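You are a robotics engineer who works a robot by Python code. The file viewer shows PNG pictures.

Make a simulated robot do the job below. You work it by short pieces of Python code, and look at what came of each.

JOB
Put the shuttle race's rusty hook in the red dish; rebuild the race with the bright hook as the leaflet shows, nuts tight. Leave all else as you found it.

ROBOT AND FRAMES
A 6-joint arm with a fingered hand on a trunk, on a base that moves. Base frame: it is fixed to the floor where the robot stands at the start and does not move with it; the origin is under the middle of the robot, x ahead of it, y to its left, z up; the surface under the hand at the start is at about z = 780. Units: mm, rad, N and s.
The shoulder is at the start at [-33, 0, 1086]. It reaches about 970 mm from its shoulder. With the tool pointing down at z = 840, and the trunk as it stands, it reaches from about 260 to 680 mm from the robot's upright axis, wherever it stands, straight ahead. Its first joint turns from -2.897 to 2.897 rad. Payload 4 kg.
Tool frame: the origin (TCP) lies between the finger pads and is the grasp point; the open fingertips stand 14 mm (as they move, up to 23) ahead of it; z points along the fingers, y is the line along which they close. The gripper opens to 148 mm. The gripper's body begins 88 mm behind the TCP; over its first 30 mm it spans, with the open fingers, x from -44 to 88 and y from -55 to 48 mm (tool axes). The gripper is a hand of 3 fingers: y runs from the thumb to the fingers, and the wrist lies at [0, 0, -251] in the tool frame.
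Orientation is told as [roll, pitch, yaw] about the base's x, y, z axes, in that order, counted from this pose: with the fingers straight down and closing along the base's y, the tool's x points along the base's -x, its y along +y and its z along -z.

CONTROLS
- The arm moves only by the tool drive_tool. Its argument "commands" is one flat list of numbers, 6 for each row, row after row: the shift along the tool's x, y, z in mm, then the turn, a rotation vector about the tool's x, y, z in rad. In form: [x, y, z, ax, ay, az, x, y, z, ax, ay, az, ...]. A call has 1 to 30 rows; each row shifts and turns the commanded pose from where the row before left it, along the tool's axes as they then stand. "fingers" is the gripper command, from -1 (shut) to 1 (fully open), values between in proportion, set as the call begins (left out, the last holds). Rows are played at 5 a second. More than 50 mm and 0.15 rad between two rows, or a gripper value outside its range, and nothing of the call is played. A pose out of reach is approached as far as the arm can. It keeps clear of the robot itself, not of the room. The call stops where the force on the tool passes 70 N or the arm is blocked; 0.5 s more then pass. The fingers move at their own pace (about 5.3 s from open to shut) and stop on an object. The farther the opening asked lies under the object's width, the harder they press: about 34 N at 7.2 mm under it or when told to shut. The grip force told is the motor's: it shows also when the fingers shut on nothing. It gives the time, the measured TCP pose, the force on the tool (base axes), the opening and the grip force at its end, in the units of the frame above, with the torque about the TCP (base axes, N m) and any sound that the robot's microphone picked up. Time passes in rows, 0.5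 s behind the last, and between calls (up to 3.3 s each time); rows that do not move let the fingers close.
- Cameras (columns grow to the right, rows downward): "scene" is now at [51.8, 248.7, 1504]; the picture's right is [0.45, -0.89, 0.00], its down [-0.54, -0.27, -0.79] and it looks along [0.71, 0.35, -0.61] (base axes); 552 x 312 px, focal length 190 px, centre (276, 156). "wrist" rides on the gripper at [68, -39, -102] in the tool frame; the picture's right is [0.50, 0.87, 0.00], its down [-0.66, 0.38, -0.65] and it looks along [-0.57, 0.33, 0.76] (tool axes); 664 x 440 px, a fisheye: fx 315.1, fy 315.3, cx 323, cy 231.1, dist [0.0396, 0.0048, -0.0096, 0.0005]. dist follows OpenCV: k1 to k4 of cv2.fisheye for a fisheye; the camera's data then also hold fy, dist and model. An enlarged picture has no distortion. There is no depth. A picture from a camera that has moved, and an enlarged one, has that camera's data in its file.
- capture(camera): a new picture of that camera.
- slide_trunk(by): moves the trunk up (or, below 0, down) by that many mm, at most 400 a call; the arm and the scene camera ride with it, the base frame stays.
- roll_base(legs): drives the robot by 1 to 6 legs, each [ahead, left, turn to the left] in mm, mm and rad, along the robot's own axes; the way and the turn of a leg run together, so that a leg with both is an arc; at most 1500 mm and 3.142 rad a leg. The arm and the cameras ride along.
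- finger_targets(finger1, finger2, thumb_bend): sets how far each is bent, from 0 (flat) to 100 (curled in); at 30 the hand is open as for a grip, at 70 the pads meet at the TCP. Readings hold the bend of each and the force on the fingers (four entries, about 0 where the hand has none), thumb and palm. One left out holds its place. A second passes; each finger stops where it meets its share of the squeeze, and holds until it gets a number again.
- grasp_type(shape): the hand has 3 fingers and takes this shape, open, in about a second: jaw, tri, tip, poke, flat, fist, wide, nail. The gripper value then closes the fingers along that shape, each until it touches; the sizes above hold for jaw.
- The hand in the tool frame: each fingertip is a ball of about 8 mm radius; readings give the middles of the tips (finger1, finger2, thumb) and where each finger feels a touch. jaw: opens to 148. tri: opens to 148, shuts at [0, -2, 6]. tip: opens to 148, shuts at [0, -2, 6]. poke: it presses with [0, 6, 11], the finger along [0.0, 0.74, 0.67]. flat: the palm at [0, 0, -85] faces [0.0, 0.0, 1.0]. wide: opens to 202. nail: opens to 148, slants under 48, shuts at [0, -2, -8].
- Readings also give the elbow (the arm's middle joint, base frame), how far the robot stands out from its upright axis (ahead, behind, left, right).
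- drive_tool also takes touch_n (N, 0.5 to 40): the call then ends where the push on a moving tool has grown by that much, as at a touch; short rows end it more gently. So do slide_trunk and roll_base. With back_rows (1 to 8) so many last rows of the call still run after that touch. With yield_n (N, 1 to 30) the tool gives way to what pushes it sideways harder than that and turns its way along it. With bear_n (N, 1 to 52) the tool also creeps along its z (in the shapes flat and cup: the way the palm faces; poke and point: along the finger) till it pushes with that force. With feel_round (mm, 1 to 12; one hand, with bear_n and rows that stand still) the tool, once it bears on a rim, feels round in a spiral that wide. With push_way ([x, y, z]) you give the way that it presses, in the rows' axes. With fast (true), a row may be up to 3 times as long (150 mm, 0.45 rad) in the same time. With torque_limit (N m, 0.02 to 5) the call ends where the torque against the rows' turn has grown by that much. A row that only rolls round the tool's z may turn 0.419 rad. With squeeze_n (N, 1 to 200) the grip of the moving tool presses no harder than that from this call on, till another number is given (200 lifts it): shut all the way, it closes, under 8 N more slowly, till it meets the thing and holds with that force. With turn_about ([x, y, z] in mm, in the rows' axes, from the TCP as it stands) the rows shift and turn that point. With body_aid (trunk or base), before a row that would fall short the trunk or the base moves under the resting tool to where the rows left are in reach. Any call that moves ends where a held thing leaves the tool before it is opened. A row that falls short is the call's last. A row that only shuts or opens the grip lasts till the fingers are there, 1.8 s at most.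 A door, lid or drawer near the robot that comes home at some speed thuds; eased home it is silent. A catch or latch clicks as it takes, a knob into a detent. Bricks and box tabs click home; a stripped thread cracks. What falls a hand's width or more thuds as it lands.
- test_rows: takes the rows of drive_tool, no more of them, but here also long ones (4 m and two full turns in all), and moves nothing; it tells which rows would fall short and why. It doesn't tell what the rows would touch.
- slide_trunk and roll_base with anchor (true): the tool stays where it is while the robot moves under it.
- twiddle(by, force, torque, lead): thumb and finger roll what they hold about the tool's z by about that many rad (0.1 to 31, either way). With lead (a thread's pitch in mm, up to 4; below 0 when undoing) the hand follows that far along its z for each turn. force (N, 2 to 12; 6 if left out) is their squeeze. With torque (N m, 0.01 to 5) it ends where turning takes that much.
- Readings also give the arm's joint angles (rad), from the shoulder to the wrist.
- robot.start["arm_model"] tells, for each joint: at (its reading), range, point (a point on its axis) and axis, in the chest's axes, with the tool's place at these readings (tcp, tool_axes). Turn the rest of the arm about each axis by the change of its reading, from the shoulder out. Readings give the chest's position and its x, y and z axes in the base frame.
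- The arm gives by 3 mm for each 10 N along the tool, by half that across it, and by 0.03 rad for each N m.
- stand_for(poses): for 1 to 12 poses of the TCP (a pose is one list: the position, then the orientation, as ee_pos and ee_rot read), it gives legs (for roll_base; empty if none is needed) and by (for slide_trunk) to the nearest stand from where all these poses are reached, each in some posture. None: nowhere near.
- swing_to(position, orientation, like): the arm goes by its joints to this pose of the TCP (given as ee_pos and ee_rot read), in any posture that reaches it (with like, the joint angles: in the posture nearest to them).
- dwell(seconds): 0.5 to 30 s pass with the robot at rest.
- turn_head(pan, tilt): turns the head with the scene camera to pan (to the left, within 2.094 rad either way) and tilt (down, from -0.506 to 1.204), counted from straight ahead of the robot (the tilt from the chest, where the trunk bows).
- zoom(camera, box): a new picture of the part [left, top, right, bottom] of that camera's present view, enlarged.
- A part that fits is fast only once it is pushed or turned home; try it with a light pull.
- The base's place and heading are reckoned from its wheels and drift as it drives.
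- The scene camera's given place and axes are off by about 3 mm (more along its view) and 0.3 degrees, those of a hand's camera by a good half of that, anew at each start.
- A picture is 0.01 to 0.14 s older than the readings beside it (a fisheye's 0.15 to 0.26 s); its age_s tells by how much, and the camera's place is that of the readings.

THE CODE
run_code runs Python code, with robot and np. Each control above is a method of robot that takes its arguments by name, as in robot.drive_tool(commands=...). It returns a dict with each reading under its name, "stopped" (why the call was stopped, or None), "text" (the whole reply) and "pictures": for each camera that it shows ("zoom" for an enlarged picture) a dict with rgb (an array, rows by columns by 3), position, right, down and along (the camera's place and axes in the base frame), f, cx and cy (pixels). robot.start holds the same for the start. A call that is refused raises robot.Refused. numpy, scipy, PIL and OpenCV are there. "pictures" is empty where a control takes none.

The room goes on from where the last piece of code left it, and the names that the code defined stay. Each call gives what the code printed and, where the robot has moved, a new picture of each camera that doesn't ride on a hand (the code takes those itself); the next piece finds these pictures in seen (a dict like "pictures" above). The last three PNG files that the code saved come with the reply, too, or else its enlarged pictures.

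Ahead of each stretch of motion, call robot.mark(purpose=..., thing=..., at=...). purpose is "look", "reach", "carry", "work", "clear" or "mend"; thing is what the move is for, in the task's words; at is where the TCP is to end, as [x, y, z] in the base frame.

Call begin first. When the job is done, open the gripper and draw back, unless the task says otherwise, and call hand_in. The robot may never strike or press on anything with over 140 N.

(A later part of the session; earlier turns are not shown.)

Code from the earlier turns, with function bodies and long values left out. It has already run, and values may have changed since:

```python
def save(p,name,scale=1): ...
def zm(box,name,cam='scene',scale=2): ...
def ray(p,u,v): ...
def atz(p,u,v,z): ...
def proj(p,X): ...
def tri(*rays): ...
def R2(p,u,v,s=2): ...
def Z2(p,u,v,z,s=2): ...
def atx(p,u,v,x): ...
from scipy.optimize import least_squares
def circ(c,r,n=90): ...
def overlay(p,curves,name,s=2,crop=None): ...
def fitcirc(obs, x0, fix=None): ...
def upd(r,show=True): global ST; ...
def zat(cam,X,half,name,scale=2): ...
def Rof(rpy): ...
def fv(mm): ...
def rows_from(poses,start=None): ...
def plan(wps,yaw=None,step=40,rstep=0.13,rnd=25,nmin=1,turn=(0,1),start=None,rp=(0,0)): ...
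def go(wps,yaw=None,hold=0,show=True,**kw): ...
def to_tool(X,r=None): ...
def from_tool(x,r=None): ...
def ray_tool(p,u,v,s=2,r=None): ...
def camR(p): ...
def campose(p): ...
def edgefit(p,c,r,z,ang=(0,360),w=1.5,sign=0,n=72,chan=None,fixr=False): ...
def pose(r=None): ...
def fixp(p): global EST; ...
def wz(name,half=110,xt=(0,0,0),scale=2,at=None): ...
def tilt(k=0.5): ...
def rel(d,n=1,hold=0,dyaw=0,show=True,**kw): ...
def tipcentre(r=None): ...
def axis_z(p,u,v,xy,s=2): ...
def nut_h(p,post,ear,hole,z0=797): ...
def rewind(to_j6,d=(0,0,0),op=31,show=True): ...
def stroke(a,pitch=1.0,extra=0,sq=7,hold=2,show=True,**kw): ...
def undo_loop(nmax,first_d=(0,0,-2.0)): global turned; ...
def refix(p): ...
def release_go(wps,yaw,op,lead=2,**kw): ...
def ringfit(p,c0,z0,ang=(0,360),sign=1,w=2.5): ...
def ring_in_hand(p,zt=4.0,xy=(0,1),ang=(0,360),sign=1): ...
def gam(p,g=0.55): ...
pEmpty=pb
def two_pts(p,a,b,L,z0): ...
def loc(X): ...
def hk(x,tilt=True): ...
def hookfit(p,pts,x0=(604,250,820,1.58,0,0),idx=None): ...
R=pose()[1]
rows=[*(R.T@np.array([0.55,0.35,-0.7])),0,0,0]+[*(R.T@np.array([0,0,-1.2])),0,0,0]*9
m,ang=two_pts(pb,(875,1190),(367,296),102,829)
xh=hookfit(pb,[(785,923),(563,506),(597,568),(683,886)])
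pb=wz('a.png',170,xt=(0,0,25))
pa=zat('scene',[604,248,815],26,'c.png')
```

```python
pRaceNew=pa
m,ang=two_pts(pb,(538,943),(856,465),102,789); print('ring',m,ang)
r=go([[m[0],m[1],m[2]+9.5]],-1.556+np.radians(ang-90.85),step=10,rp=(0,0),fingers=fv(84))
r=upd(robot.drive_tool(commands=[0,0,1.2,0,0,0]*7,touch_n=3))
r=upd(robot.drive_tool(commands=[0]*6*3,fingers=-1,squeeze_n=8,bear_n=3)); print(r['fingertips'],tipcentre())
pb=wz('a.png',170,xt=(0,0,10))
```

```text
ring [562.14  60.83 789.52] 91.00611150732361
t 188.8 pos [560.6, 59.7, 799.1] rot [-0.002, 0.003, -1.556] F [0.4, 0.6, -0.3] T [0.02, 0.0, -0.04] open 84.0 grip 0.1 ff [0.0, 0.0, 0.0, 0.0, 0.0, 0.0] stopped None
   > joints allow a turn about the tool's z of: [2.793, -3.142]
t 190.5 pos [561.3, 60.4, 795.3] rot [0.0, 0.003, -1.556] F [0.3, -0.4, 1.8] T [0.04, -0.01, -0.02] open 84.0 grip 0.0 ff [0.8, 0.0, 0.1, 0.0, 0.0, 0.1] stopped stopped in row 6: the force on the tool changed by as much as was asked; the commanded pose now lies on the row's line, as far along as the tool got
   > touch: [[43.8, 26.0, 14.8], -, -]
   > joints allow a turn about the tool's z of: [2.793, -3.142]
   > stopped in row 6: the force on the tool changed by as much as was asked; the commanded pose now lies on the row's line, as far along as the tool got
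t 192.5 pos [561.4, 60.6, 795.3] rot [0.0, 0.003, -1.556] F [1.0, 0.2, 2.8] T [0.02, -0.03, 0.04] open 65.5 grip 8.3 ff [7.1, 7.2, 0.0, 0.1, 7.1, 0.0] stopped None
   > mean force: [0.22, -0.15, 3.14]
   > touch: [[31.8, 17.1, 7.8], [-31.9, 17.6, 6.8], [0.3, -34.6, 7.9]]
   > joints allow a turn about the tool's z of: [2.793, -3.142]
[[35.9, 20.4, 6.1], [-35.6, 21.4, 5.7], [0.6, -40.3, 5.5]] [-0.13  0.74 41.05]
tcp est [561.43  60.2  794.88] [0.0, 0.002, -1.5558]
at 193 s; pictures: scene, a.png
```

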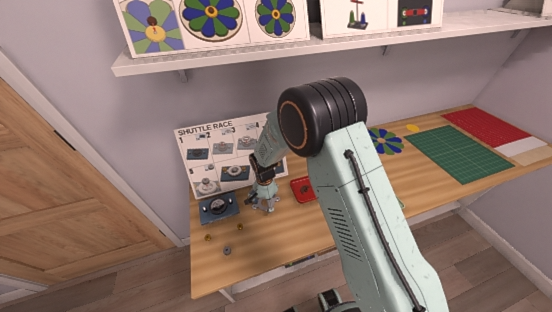

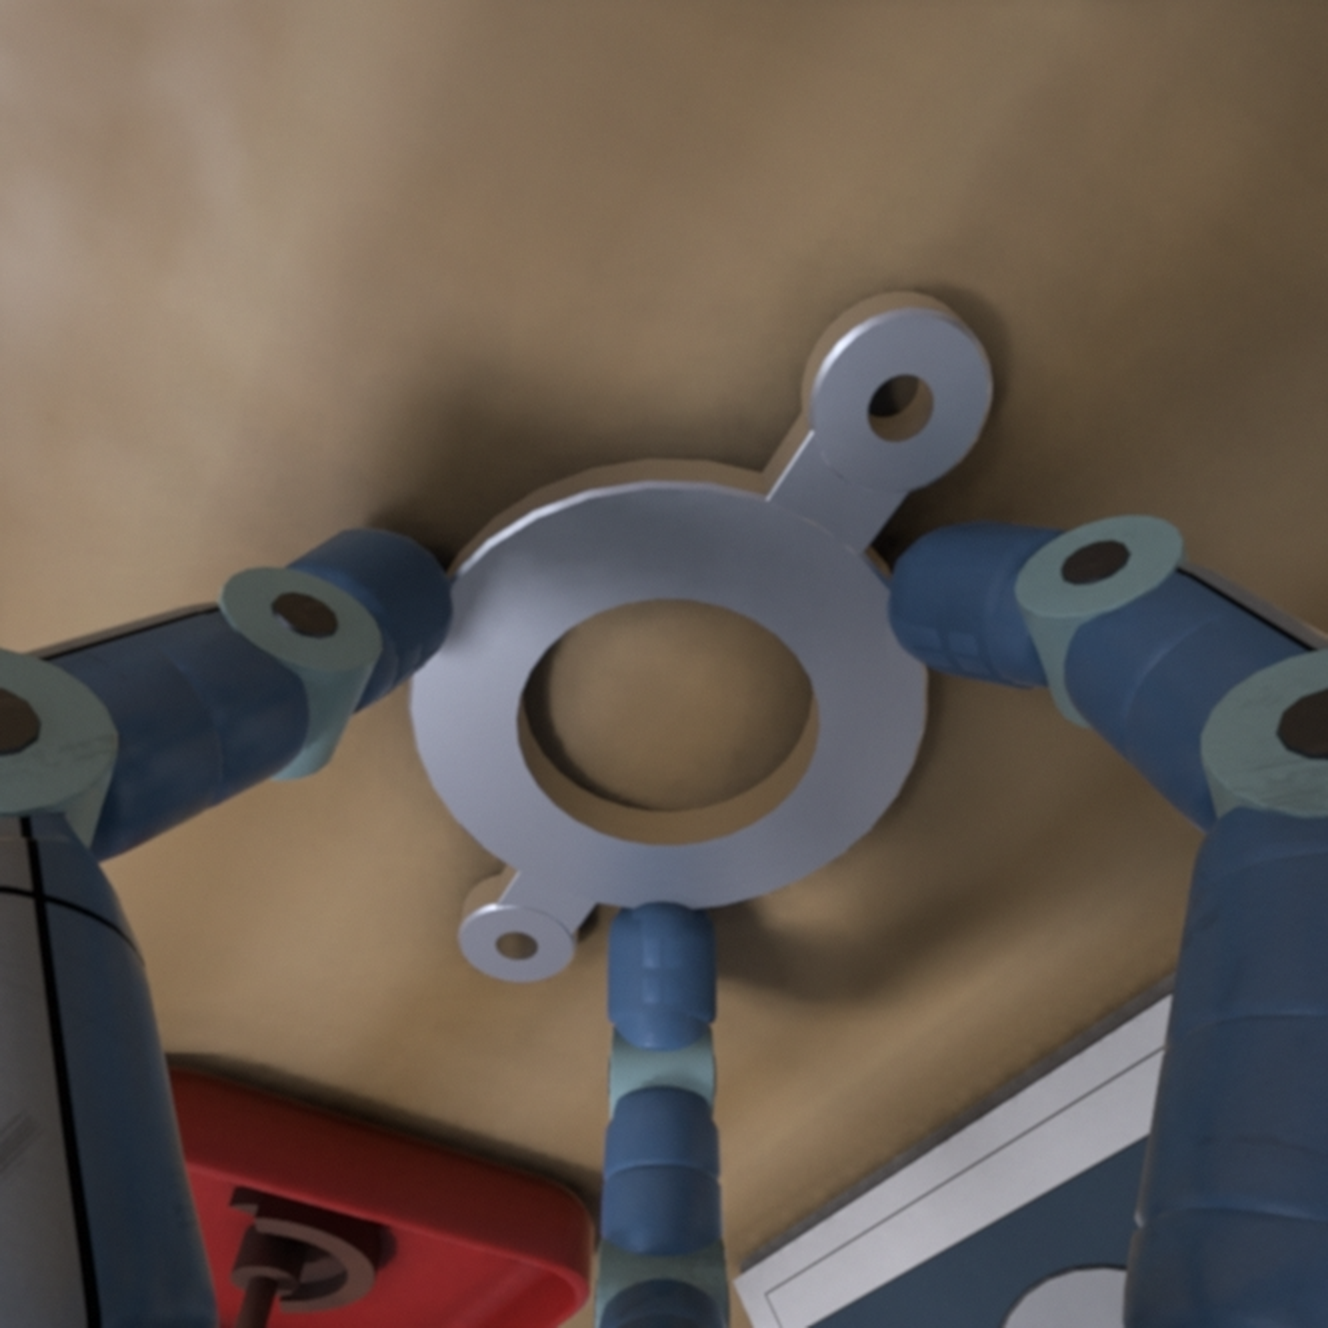

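```python
def ring_pose(p,c0,a0):
    # refine both ear holes, return centre, heading
    c=np.array(c0,float); a=np.radians(a0)
    for w in (1.6,0.6):
        d=51*np.array([np.cos(a),np.sin(a)]); H=[]
        for s_ in (-1,1):
            x,e,q=edgefit(p,c[:2]+s_*d,3.65,c[2],w=w,sign=1,n=36,chan=(0,0,1)); H.append((proj(p,[x[0],x[1],c[2]])[0]+.5)*2-.5); 
        c,ad=two_pts(p,H[0],H[1],102,c[2]); a=np.radians(ad)
    return c,ad,np.array(H)
m,ang=two_pts(pb,(517,945),(901,408),102,789); c,ad,H=ring_pose(pb,m,ang); print(to_tool(m),ang,to_tool(c),ad,H); ringT=to_tool(c)
robot.mark(purpose='carry',thing='ring of the shuttle race',at=[603,250,826])
r=upd(robot.drive_tool(commands=[0,0,-3,0,0,0, 0,0,-6,0,0,0, 0,0,-5,0,0,0]+[0]*12))
pb=wz('a.png',170,xt=(0,0,10)); c,ad,H=ring_pose(pb,from_tool(ringT),ad); print(to_tool(c),ad,H)
```

```text
[0.5  0.61 5.67] 90.97363640470637 [0.42 0.53 5.53] 90.97779089959826 [[516.3  945.73]
 [900.18 408.66]]
t 193.7 pos [561.4, 61.3, 809.0] rot [-0.002, 0.003, -1.556] F [0.2, 0.4, -1.1] T [-0.02, -0.01, 0.03] open 64.8 grip 8.1 ff [5.9, 6.0, 0.0, 0.0, 6.6, 0.1] stopped None
   > mean force: [-0.04, -0.2, -0.62]
   > touch: [[31.2, 17.1, 8.7], [-31.9, 17.3, 8.0], [0.1, -33.8, 7.9]]
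   > joints allow a turn about the tool's z of: [2.793, -3.142]
tcp est [561.64  60.54 808.33] [-0.0021, 0.0007, -1.5553]
[0.27 0.52 6.5 ] 90.71787871934093 [[515.13 945.78]
 [898.78 413.87]]
at 194 s; pictures: scene, a.png
```

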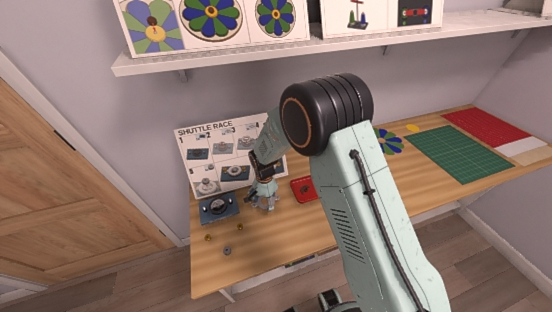

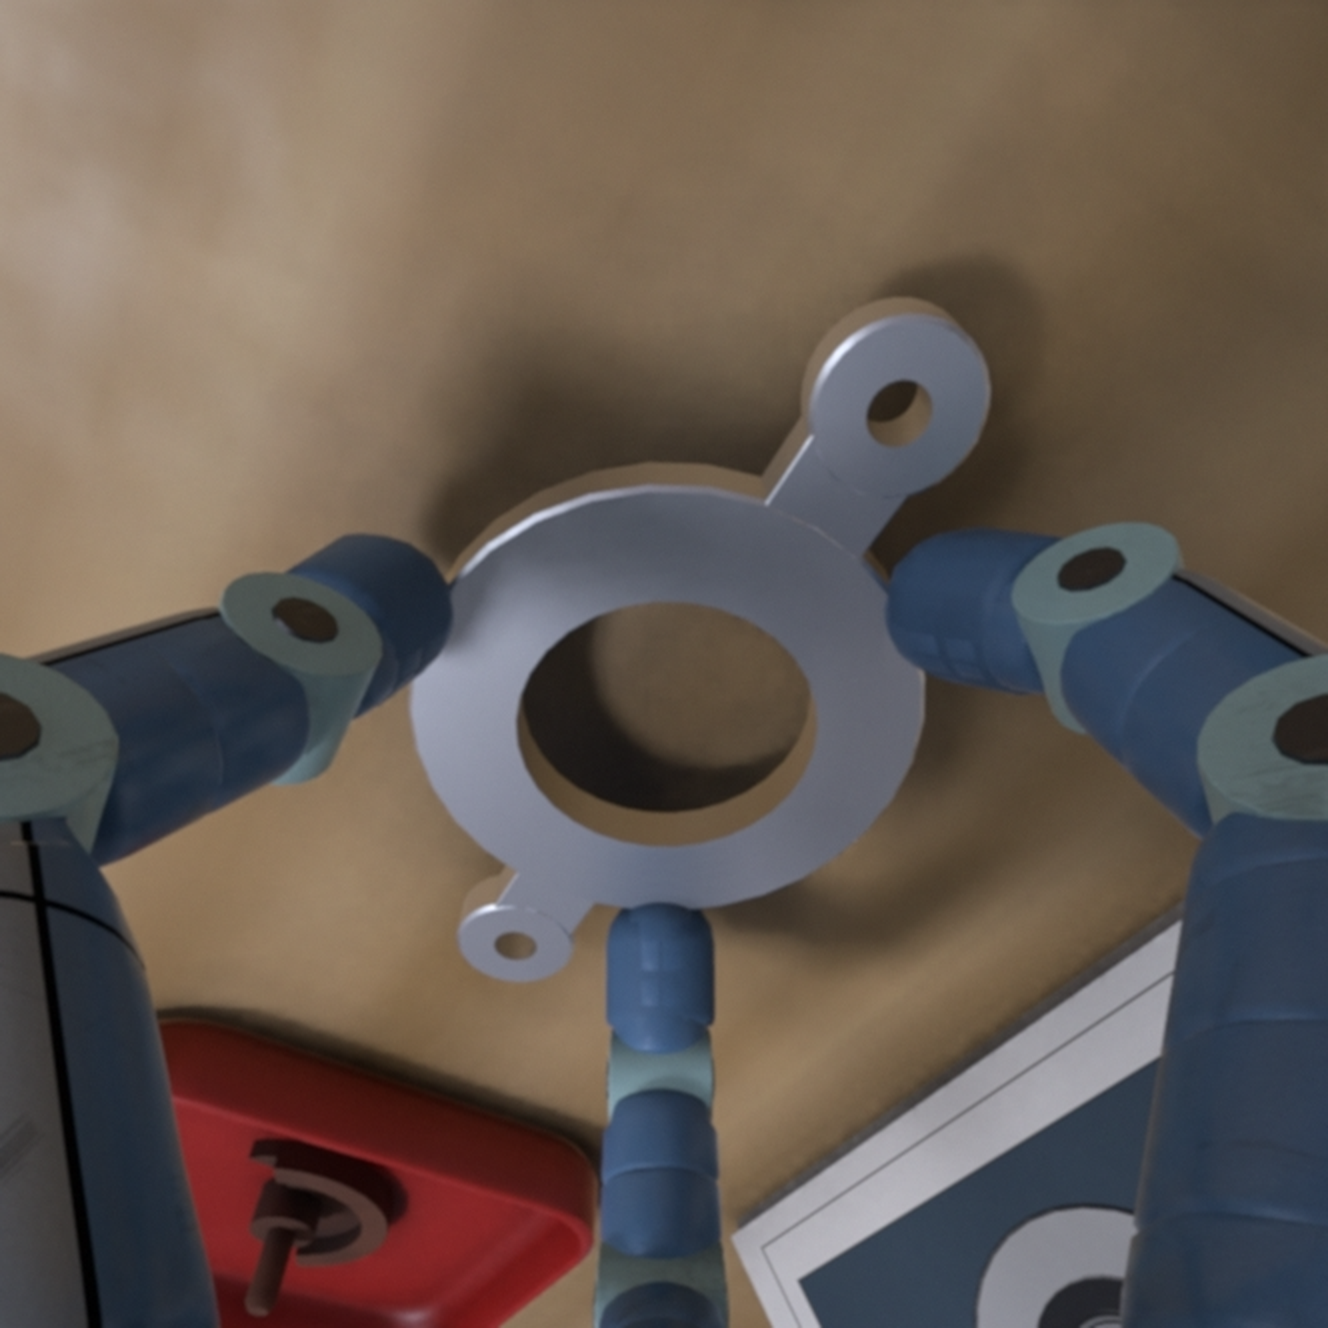

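```python
pb=wz('a.png',170,xt=(0,0,10),scale=1); c,ad,H=ring_pose(pb,from_tool([0.27,0.52,6.5]),ad); print(to_tool(c),ad)
r=upd(robot.dwell(seconds=2))
pb=wz('a.png',170,xt=(0,0,10),scale=1); c,ad,H=ring_pose(pb,from_tool([0.27,0.52,6.5]),ad); print(to_tool(c),ad)
```

```text
tcp est [561.64  60.54 808.33] [-0.0021, 0.0007, -1.5553]
[0.28 0.51 6.51] 90.71488785339758
t 195.7 pos [561.5, 61.3, 808.9] rot [-0.002, 0.003, -1.556] F [0.3, -0.1, -1.5] T [0.01, 0.01, -0.03] open 65.2 grip 8.2 ff [6.2, 6.3, 0.1, 0.1, 6.9, 0.0] stopped None
   > mean force: [-0.15, -0.01, -0.78]
   > touch: [[32.4, 17.7, 7.5], [-32.1, 16.6, 8.2], [0.4, -35.1, 8.5]]
tcp est [561.69  60.54 808.24] [-0.0021, 0.0007, -1.5554]
[0.35 0.45 6.54] 90.89031171417415
at 196 s; pictures: scene, a.png
```

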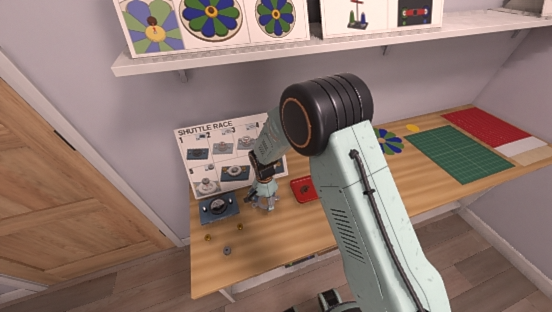

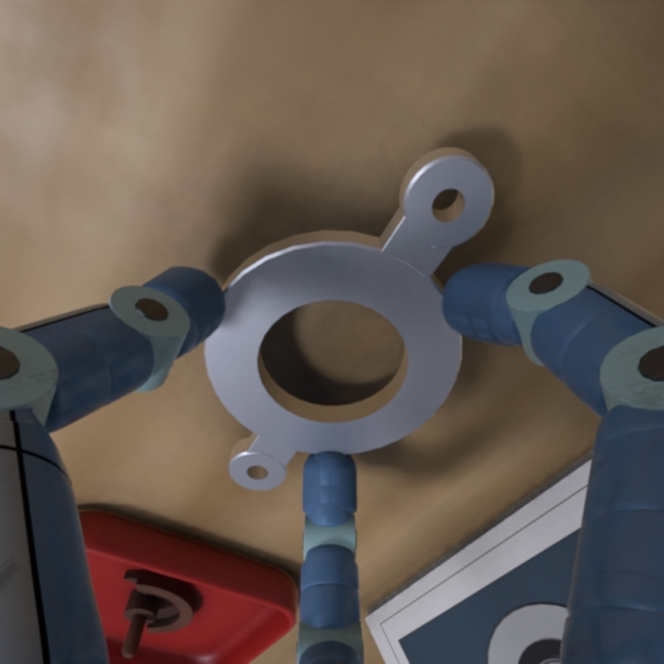

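```python
ringT=to_tool(c)
tgt=np.array([603.2,249.6,849])-Rof([0,0,-1.556])@np.array([ringT[0],ringT[1],0])
r=go([[564,70,866],[tgt[0],tgt[1],866],tgt],-1.556,rnd=35,step=28,hold=2)
pb=wz('a.png',150,xt=(0,0,18)); c,ad,H=ring_pose(pb,from_tool(ringT),90.9); print(c,to_tool(c),ad,H)
pa=zat('scene',[604,248,825],26,'c.png')
```

```text
t 198.6 pos [603.4, 249.8, 848.1] rot [-0.002, 0.003, -1.556] F [0.7, -0.5, -1.1] T [0.04, 0.0, 0.04] open 65.1 grip 7.9 ff [5.9, 6.2, 0.1, 0.0, 7.5, 0.0] stopped None
   > mean force: [-0.11, -0.18, -1.05]
   > touch: [[32.4, 16.6, 8.1], [-31.9, 17.6, 7.3], [0.4, -34.9, 8.3]]
   > joints allow a turn about the tool's z of: [2.443, -3.491]
tcp est [603.22 249.08 848.48] [-0.0013, 0.0013, -1.5573]
[603.24 249.53 842.24] [0.44 0.04 6.24] 90.88977944243413 [[ 480.42 1037.64]
 [ 929.05  405.92]]
at 199 s; pictures: scene, a.png, c.png
```

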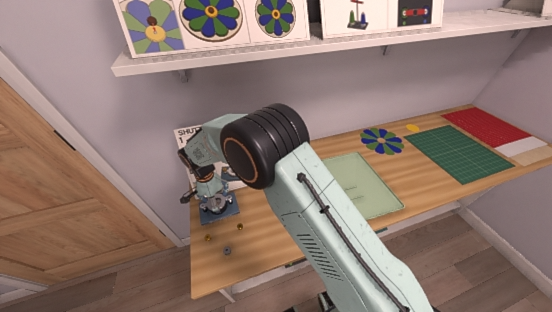

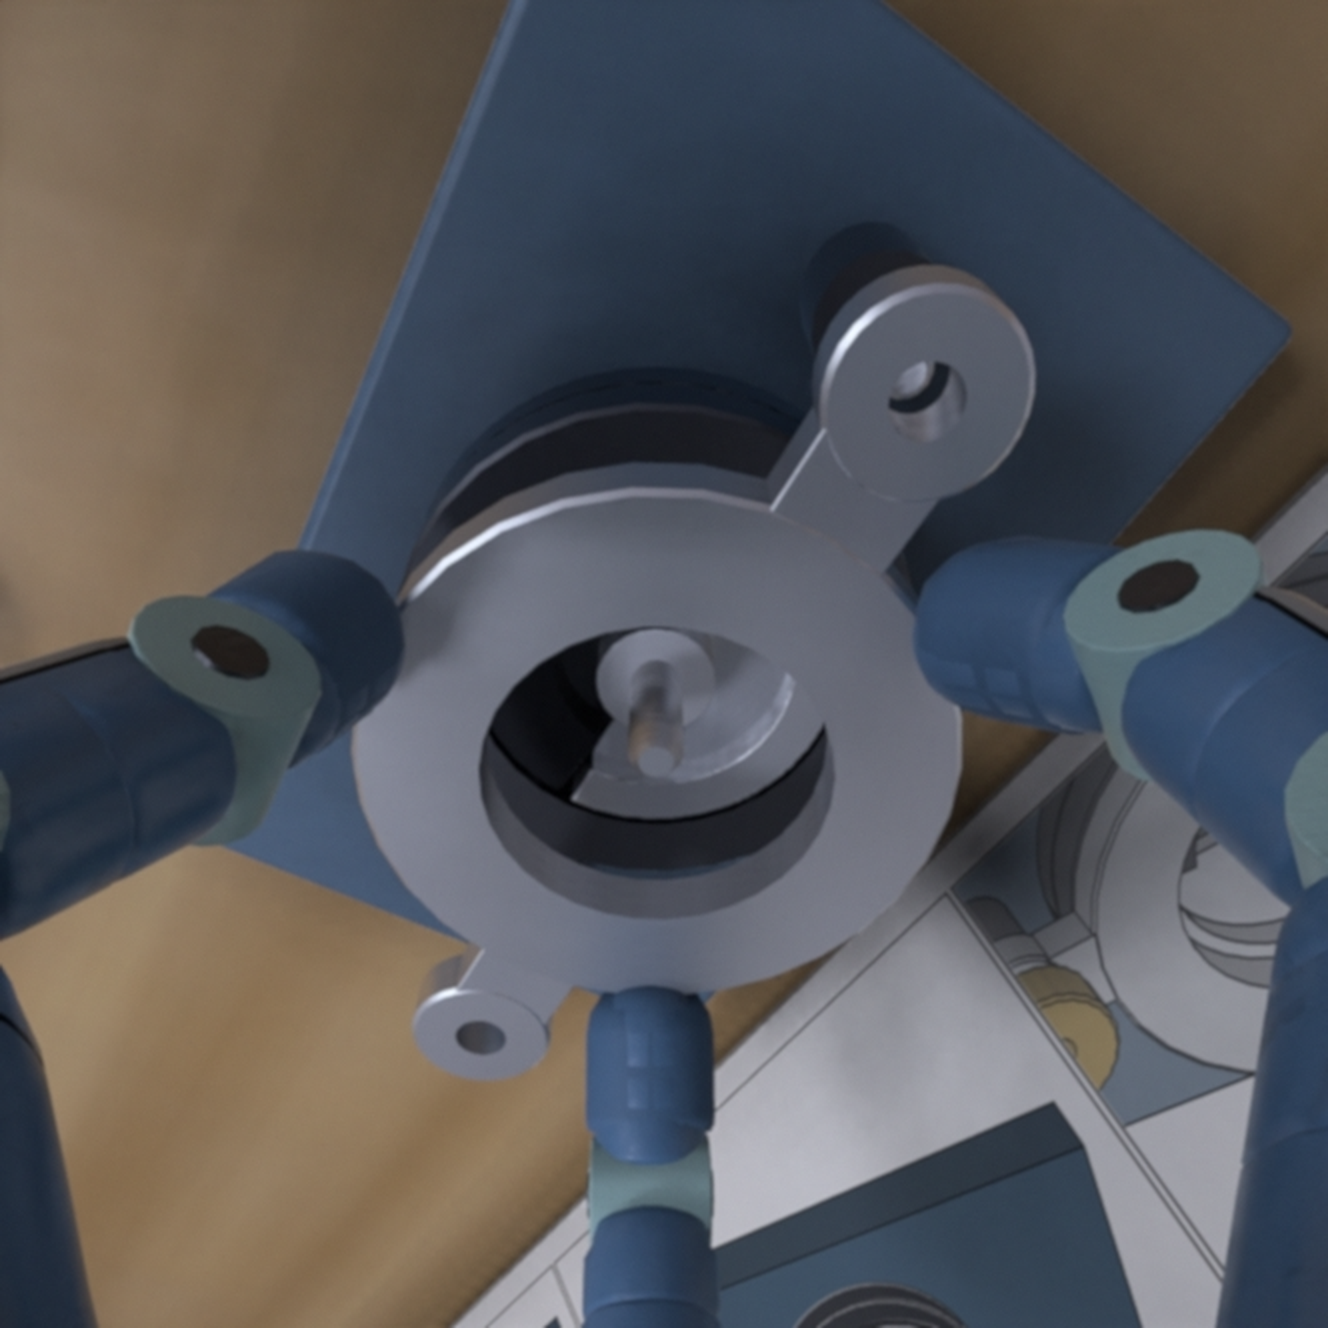

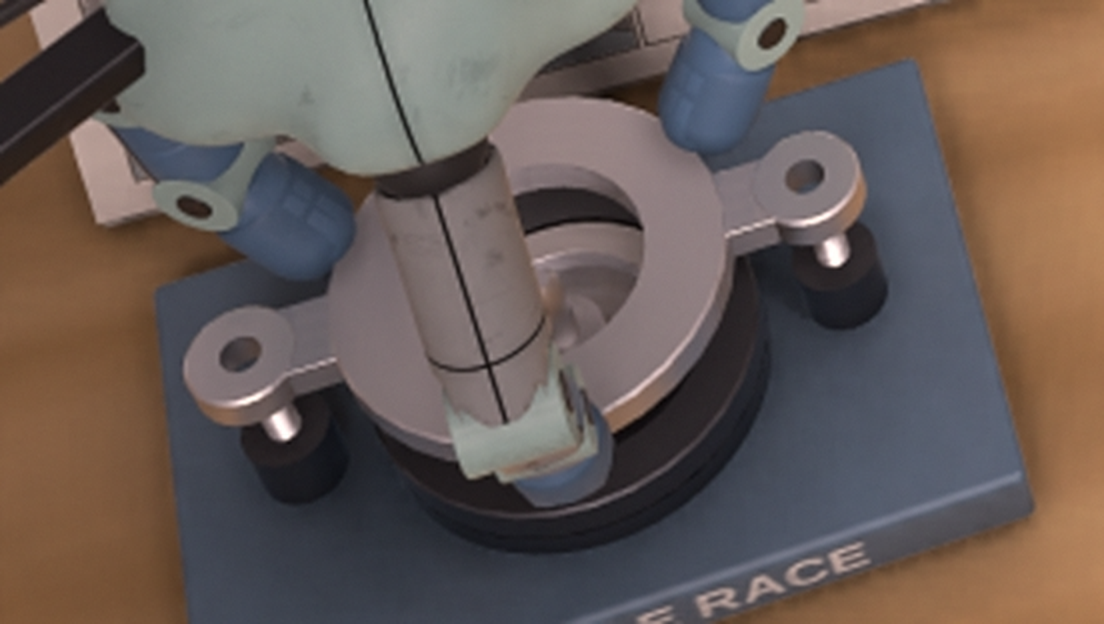

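```python
pz=wz('b.png',56,at=[602,300,832]); save(gam(pz,0.7),'b.png',2)
for z in (812,813,814):
    x1,e1,q1=edgefit(pb,[603.2,249.6],35.8,z-0.8,ang=(100,160),w=1.2,sign=-1)
    x2,e2,q2=edgefit(pb,[603.2,249.6],26.1,z,ang=(270,345),w=1.2,sign=1)
    x3,e3,q3=edgefit(pb,[603.2,249.6],35.1,z,ang=(100,160),w=1.5,sign=1)
    def res(x):
        return [np.linalg.norm(atz(pb,u,v,x[2])[:2]-x[:2])-26.07 for u,v in q2]+[np.linalg.norm(atz(pb,u,v,x[2])[:2]-x[:2])-rtop for u,v in q3]
    if z==812:
        m,_=two_pts(pEmpty,(123,629),(1217,627),102,829); _,_,q=edgefit(pEmpty,m[:2],35.1,m[2]-16,ang=(150,210),w=1.2,sign=1); rtop=np.median([np.linalg.norm(atz(pEmpty,u,v,m[2]-16)[:2]-m[:2]) for u,v in q]); print('rtop',rtop)
    s=least_squares(res,[603,250,z],loss='cauchy',f_scale=0.2); print(s.x,np.median(np.abs(s.fun)))
rc=s.x
print('pin tip',Z2(pb,658,761,rc[2]+21.5),'stud L',Z2(pb,911,372,rc[2]+16))
zp=rc[2]-15
a=Z2(pb,885,2,zp);b=Z2(pb,1285,320,zp);print('left edge',a,b,np.degrees(np.arctan2(*(b-a)[1::-1])))
a=Z2(pb,510,2,zp-0.7);b=Z2(pb,300,542,zp-0.7);print('front edge',a,b,np.degrees(np.arctan2(*(a-b)[1::-1])))
print('ring',c,ad)
ms,as_=two_pts(pRaceNew,(810,179),(254,352),102,829); print('scene studs',Z2(pRaceNew,810,179,832),Z2(pRaceNew,254,352,832),as_)
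for dz in (12,13,14): print(dz,Z2(pa,805,176,832+dz),Z2(pa,240,354,832+dz))
print(two_pts(pa,(805,176),(240,354),102,845)[1], Z2(pa,1033,510,785),Z2(pRaceNew,1023,483,785))
```

```text
tcp est [603.22 249.08 848.48] [-0.0013, 0.0013, -1.5573]
rtop 35.25989732018682
[604.24 247.53 808.91] 0.0975655780269662
[604.22 247.53 808.94] 0.08459879558722605
[603.42 249.11 814.61] 0.03303534747094261
pin tip [603.46 249.44 836.11] stud L [602.97 300.36 830.61]
left edge [587.12 323.79 799.61] [649.37 324.5  799.61] 0.6484637525113376
front edge [552.81 303.34 798.91] [553.97 233.73 798.91] 90.95119298400996
ring [603.24 249.53 842.24] 90.88977944243413
scene studs [604.45 196.63 832.  ] [603.12 297.88 832.  ] 90.75271556150734
12 [604.31 197.56 844.  ] [602.26 299.15 844.  ]
13 [603.63 197.5  845.  ] [601.58 298.94 845.  ]
14 [602.95 197.45 846.  ] [600.9  298.73 846.  ]
91.15928083317017 [557.09 173.26 785.  ] [556.49 173.18 785.  ]
at 199 s; pictures: b.png
```

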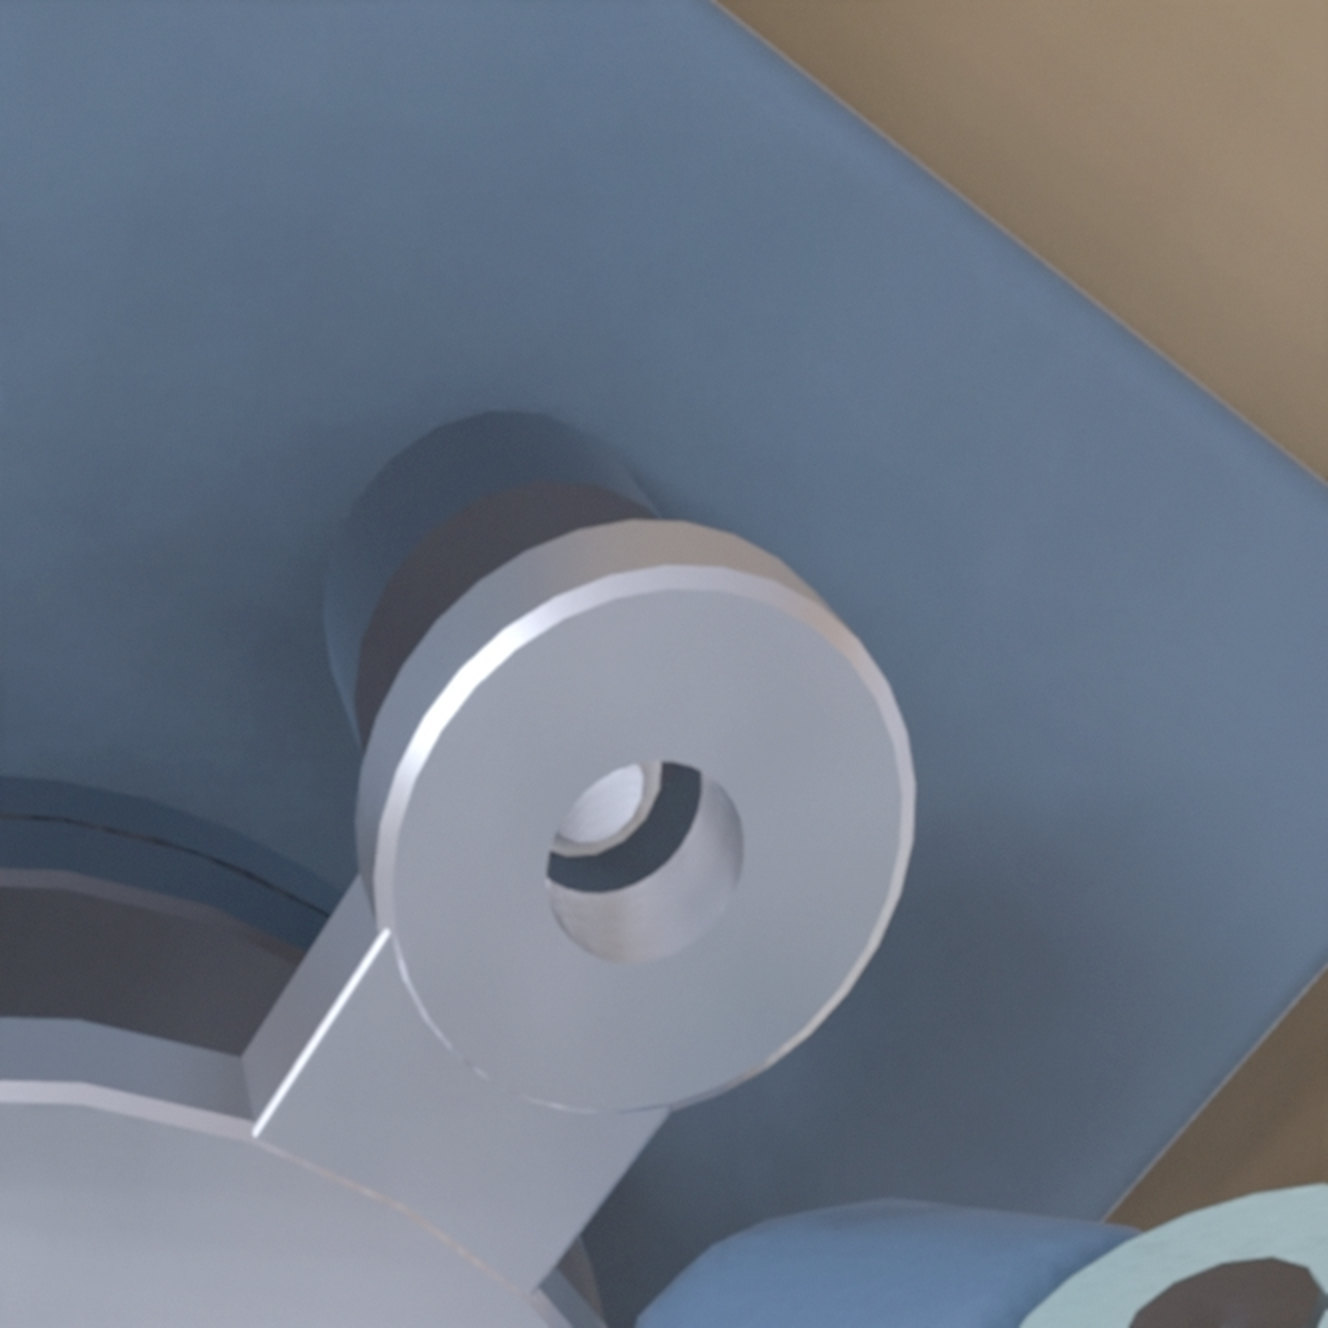

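```python
print(Z2(pz,592,789,rc[2]+16),Z2(pz,645,862,c[2]))
R=pose()[1]
rows=[*(R.T@np.array([0.3,-0.6,-2])),0,0,0.002]+[*(R.T@np.array([0,0,-1.5])),0,0,0]*4+[*(R.T@np.array([0,0,-2.5])),0,0,0]*4+[*(R.T@np.array([0,0,-1.2])),0,0,0]*5
r=upd(robot.drive_tool(commands=[float(v) for v in rows],touch_n=3))
pb=wz('a.png',150,xt=(0,0,12)); c,ad,H=ring_pose(pb,from_tool(ringT),90.9); print(c,to_tool(c),ad,H)
pa=zat('scene',[604,248,825],26,'c.png')
```

```text
[602.57 300.07 830.61] [602.05 300.74 842.24]
t 201.9 pos [602.9, 248.9, 827.8] rot [-0.002, 0.003, -1.556] F [-0.6, -0.1, 1.3] T [-0.04, 0.03, 0.0] open 65.5 grip 7.6 ff [6.3, 7.0, 0.0, 0.0, 8.2, 0.1] stopped stopped in row 14: the force on the tool changed by as much as was asked; the commanded pose now lies on the row's line, as far along as the tool got
   > touch: [[31.0, 17.2, 7.2], [-32.8, 15.7, 6.9], [0.0, -35.3, 8.1]]
   > joints allow a turn about the tool's z of: [2.443, -3.491]
   > stopped in row 14: the force on the tool changed by as much as was asked; the commanded pose now lies on the row's line, as far along as the tool got
tcp est [603.58 249.08 827.9 ] [-0.0015, 0.002, -1.5567]
[603.34 249.49 822.27] [ 0.4  -0.22  5.63] 90.56840361906211 [[501.75 997.88]
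 [962.06 358.3 ]]
at 202 s; pictures: scene, a.png, c.png
```

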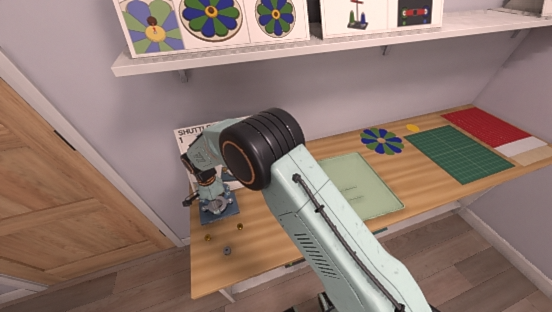

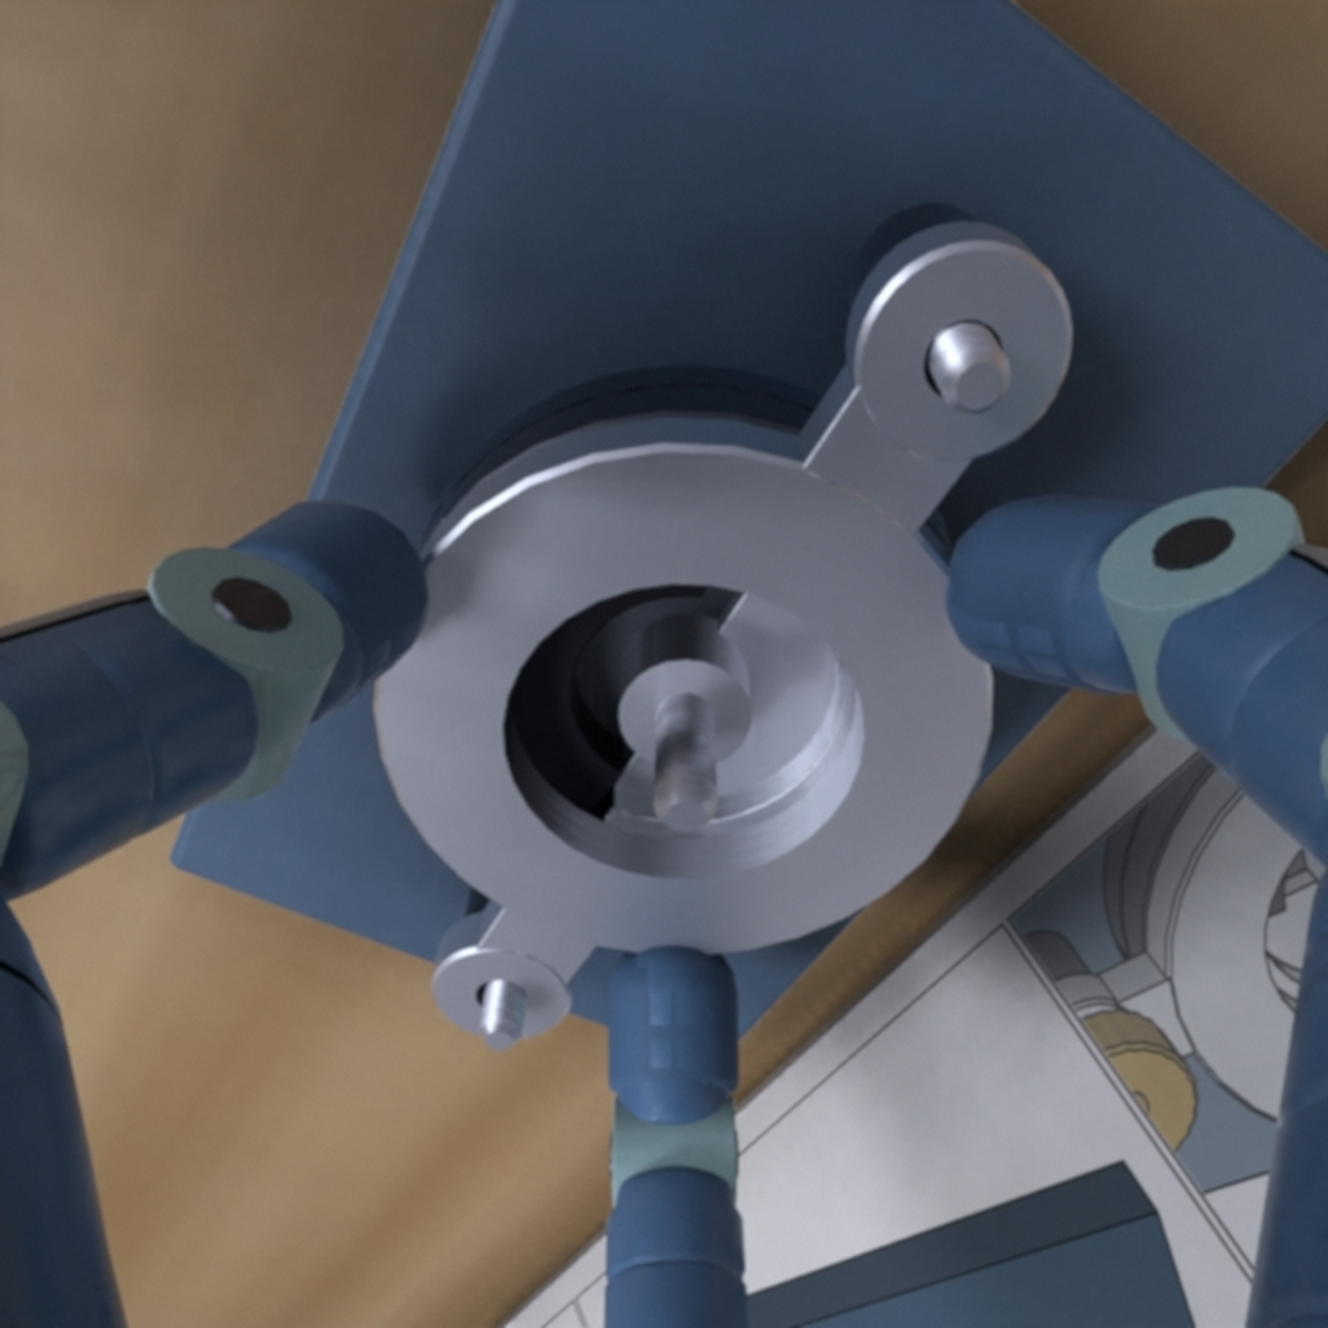

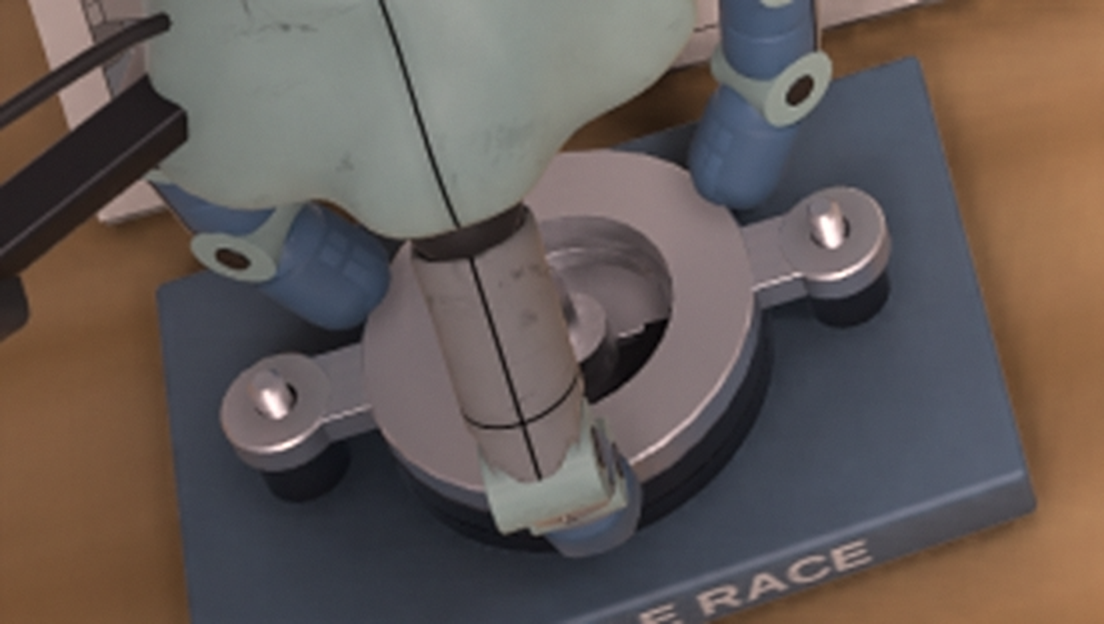

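```python
print(two_pts(pb,(501,1037),(975,387),102,830))
robot.mark(purpose='clear',thing='ring of the shuttle race',at=[603,249,858])
r=upd(robot.drive_tool(commands=[0]*6+[0,0,-5,0,0,0, 0,0,-12,0,0,0, 0,0,-13,0,0,0],fingers=fv(80)))
robot.mark(purpose='reach',thing='right nut',at=[497,185.6,796])
r=go([[500,188,858],[497,185.6,816]],0.05,rnd=35,step=28,rstep=0.148,fingers=fv(36),hold=2)
pb=wz('a.png',100,xt=(0,0,18))
pa=zat('scene',[604,248,825],26,'c.png')
```

```text
(array([603.85, 249.2 , 828.83]), 90.96942174915355)
t 203.7 pos [602.0, 250.2, 857.1] rot [-0.002, 0.003, -1.556] F [0.2, -0.5, -0.1] T [-0.02, 0.03, -0.01] open 79.8 grip 0.1 ff [0.0, 0.0, 0.0, 0.0, 0.1, 0.0] stopped None
   > joints allow a turn about the tool's z of: [2.443, -3.491]
t 207.4 pos [496.7, 184.9, 815.9] rot [-0.003, -0.003, 0.045] F [-0.4, 0.0, -0.4] T [0.0, 0.02, -0.01] open 34.5 grip 0.2 ff [0.1, 0.1, 0.0, 0.0, 0.1, 0.0] stopped None
   > mean force: [-0.09, 0.2, -0.18]
   > joints allow a turn about the tool's z of: [4.014, -1.92]
tcp est [496.88 185.09 815.81] [-0.0058, -0.0022, 0.0464]
at 207 s; pictures: scene, a.png, c.png
```

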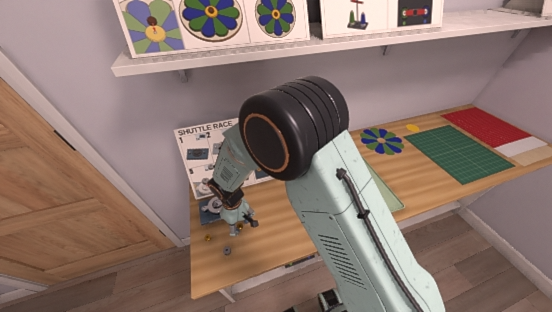

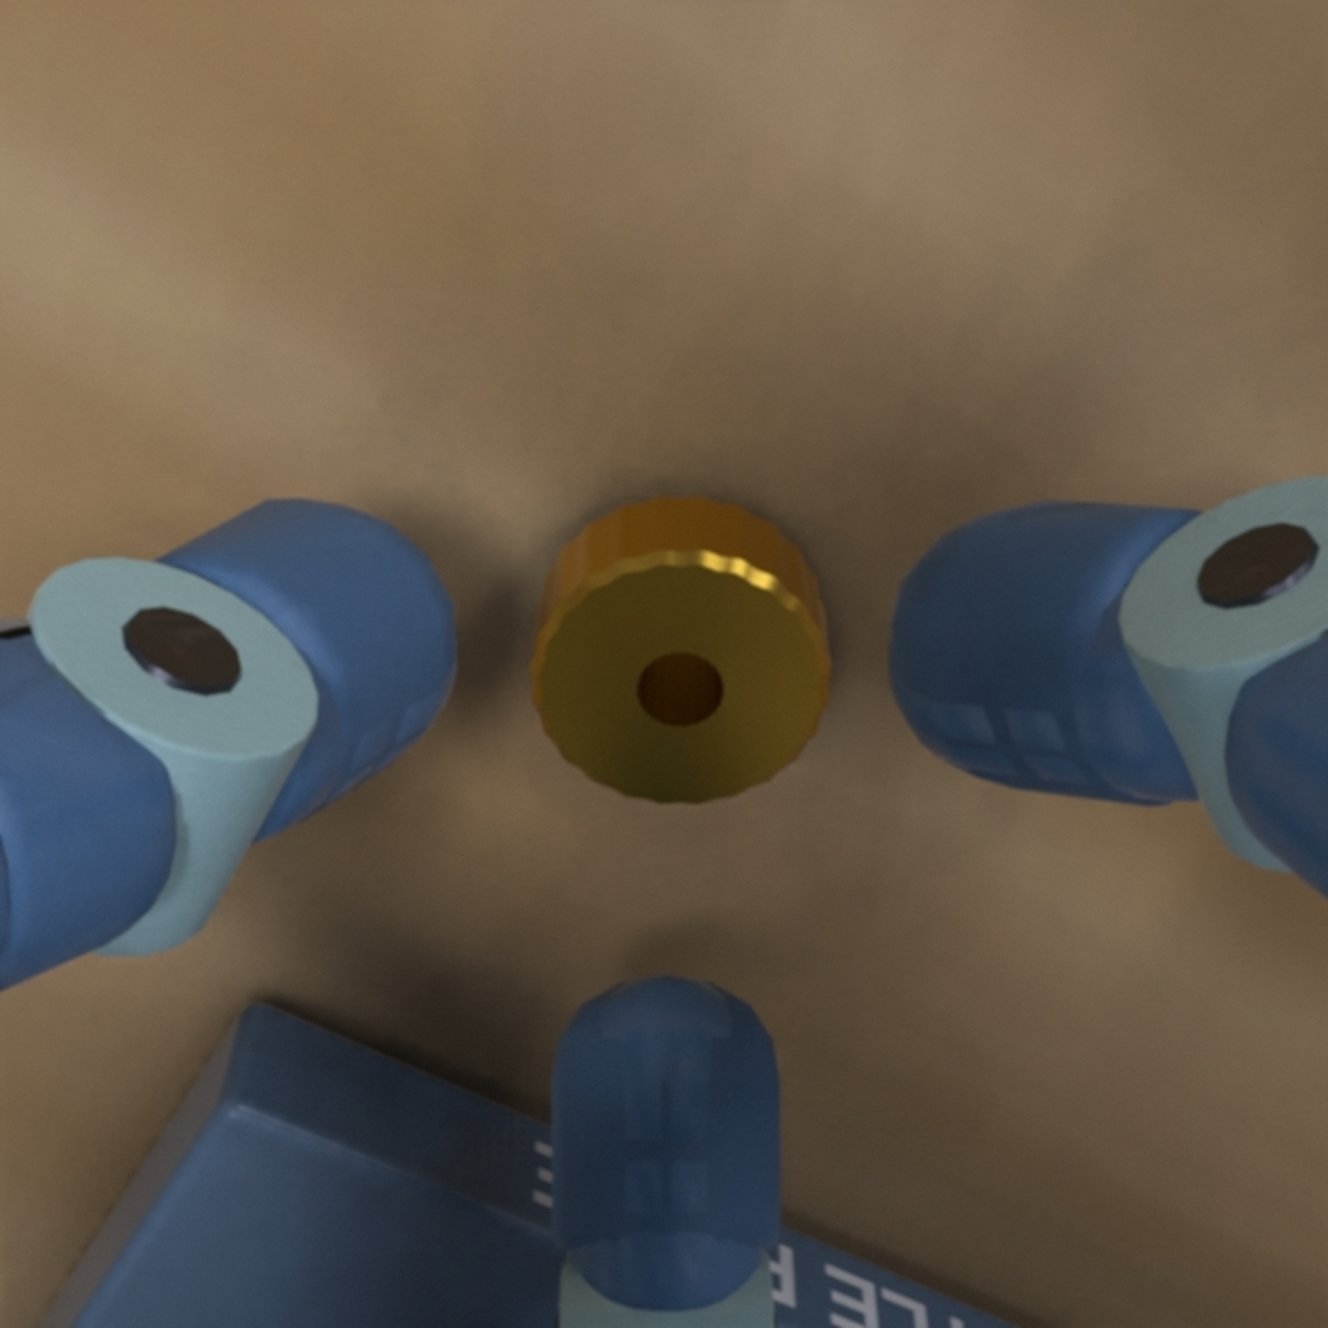

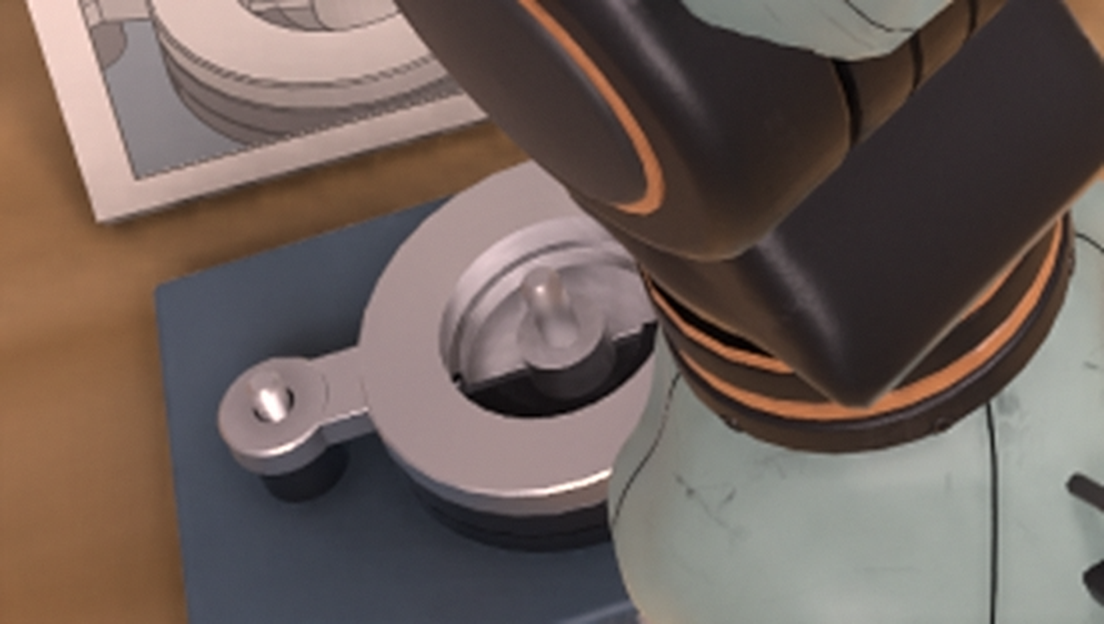

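```python
x,e=fitcirc([(pb,[(541,685),(680,564),(821,685),(680,802)],2)],[497,185,795,10.7],{3:10.7}); print(x,e,Z2(pb,680,689,795.3))
n=Z2(pb,680,689,(795.3+x[2])/2); assert abs(x[2]-795.3)<2
r=go([[n[0],n[1],n[2]+0.8]],0.046,step=10,rp=tilt(0.4),hold=1)
pb=wz('a.png',90,xt=(0,0,5),scale=1)
r=upd(robot.drive_tool(commands=[0]*12,fingers=-1,squeeze_n=8)); print(r['fingertips'],tipcentre())
pb=wz('b.png',90,xt=(0,0,5),scale=1); pNutGripR=pb
assert 15<r['opening']<23
robot.mark(purpose='carry',thing='right nut',at=[604.4,198.6,840])
p0=pose()[0]
r=go([[p0[0],p0[1],864],[604.3,198.6,868],[604.3,198.6,859]],1.57,rnd=35,step=28,rstep=0.148,hold=2); print(r['joint angles'])
pb=wz('c.png',80,xt=(0,0,18))
```

```text
[495.81 185.24 796.07  10.7 ] 0.01 [496.29 185.47 795.3 ]
t 208.1 pos [497.2, 185.0, 797.9] rot [-0.003, -0.003, 0.045] F [-0.1, 0.5, -0.2] T [0.02, -0.01, -0.06] open 34.5 grip 0.2 ff [0.0, 0.0, 0.1, 0.0, 0.0, 0.0] stopped None
   > joints allow a turn about the tool's z of: [4.014, -1.92]
tcp est [497.28 184.83 797.65] [-0.0027, -0.0016, 0.0443]
t 209.5 pos [497.1, 184.9, 797.9] rot [-0.003, -0.003, 0.045] F [-0.5, -0.2, -0.1] T [0.0, -0.01, 0.01] open 18.9 grip 8.0 ff [6.6, 7.0, 0.1, 0.0, 6.1, 0.1] stopped None
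   > mean force: [-0.11, 0.04, 0.07]
   > touch: [[9.5, 7.0, 6.2], [-9.7, 5.9, 5.7], [1.5, -10.6, 5.6]]
   > joints allow a turn about the tool's z of: [4.014, -1.92]
[[14.9, 8.2, 5.0], [-15.1, 8.2, 5.0], [-0.2, -14.4, 5.2]] [-0.1   1.88 16.28]
tcp est [497.14 184.72 797.65] [-0.0029, -0.0017, 0.0444]
t 213.0 pos [602.9, 198.3, 857.8] rot [-0.003, 0.0, 1.567] F [0.5, 0.3, -0.3] T [0.0, 0.0, -0.02] open 19.1 grip 8.0 ff [6.4, 7.3, 0.0, 0.0, 5.8, 0.0] stopped None
   > mean force: [0.0, -0.24, -0.57]
   > touch: [[9.4, 6.7, 5.3], [-9.5, 5.8, 5.5], [0.1, -10.2, 4.9]]
   > joints allow a turn about the tool's z of: [5.585, -0.175]
[-0.403, 0.642, 0.0, 1.545, -0.089, 0.805, -2.679]
tcp est [602.57 198.85 858.38] [-0.0017, 0.0012, 1.5674]
at 213 s; pictures: scene, a.png, b.png, c.png
```

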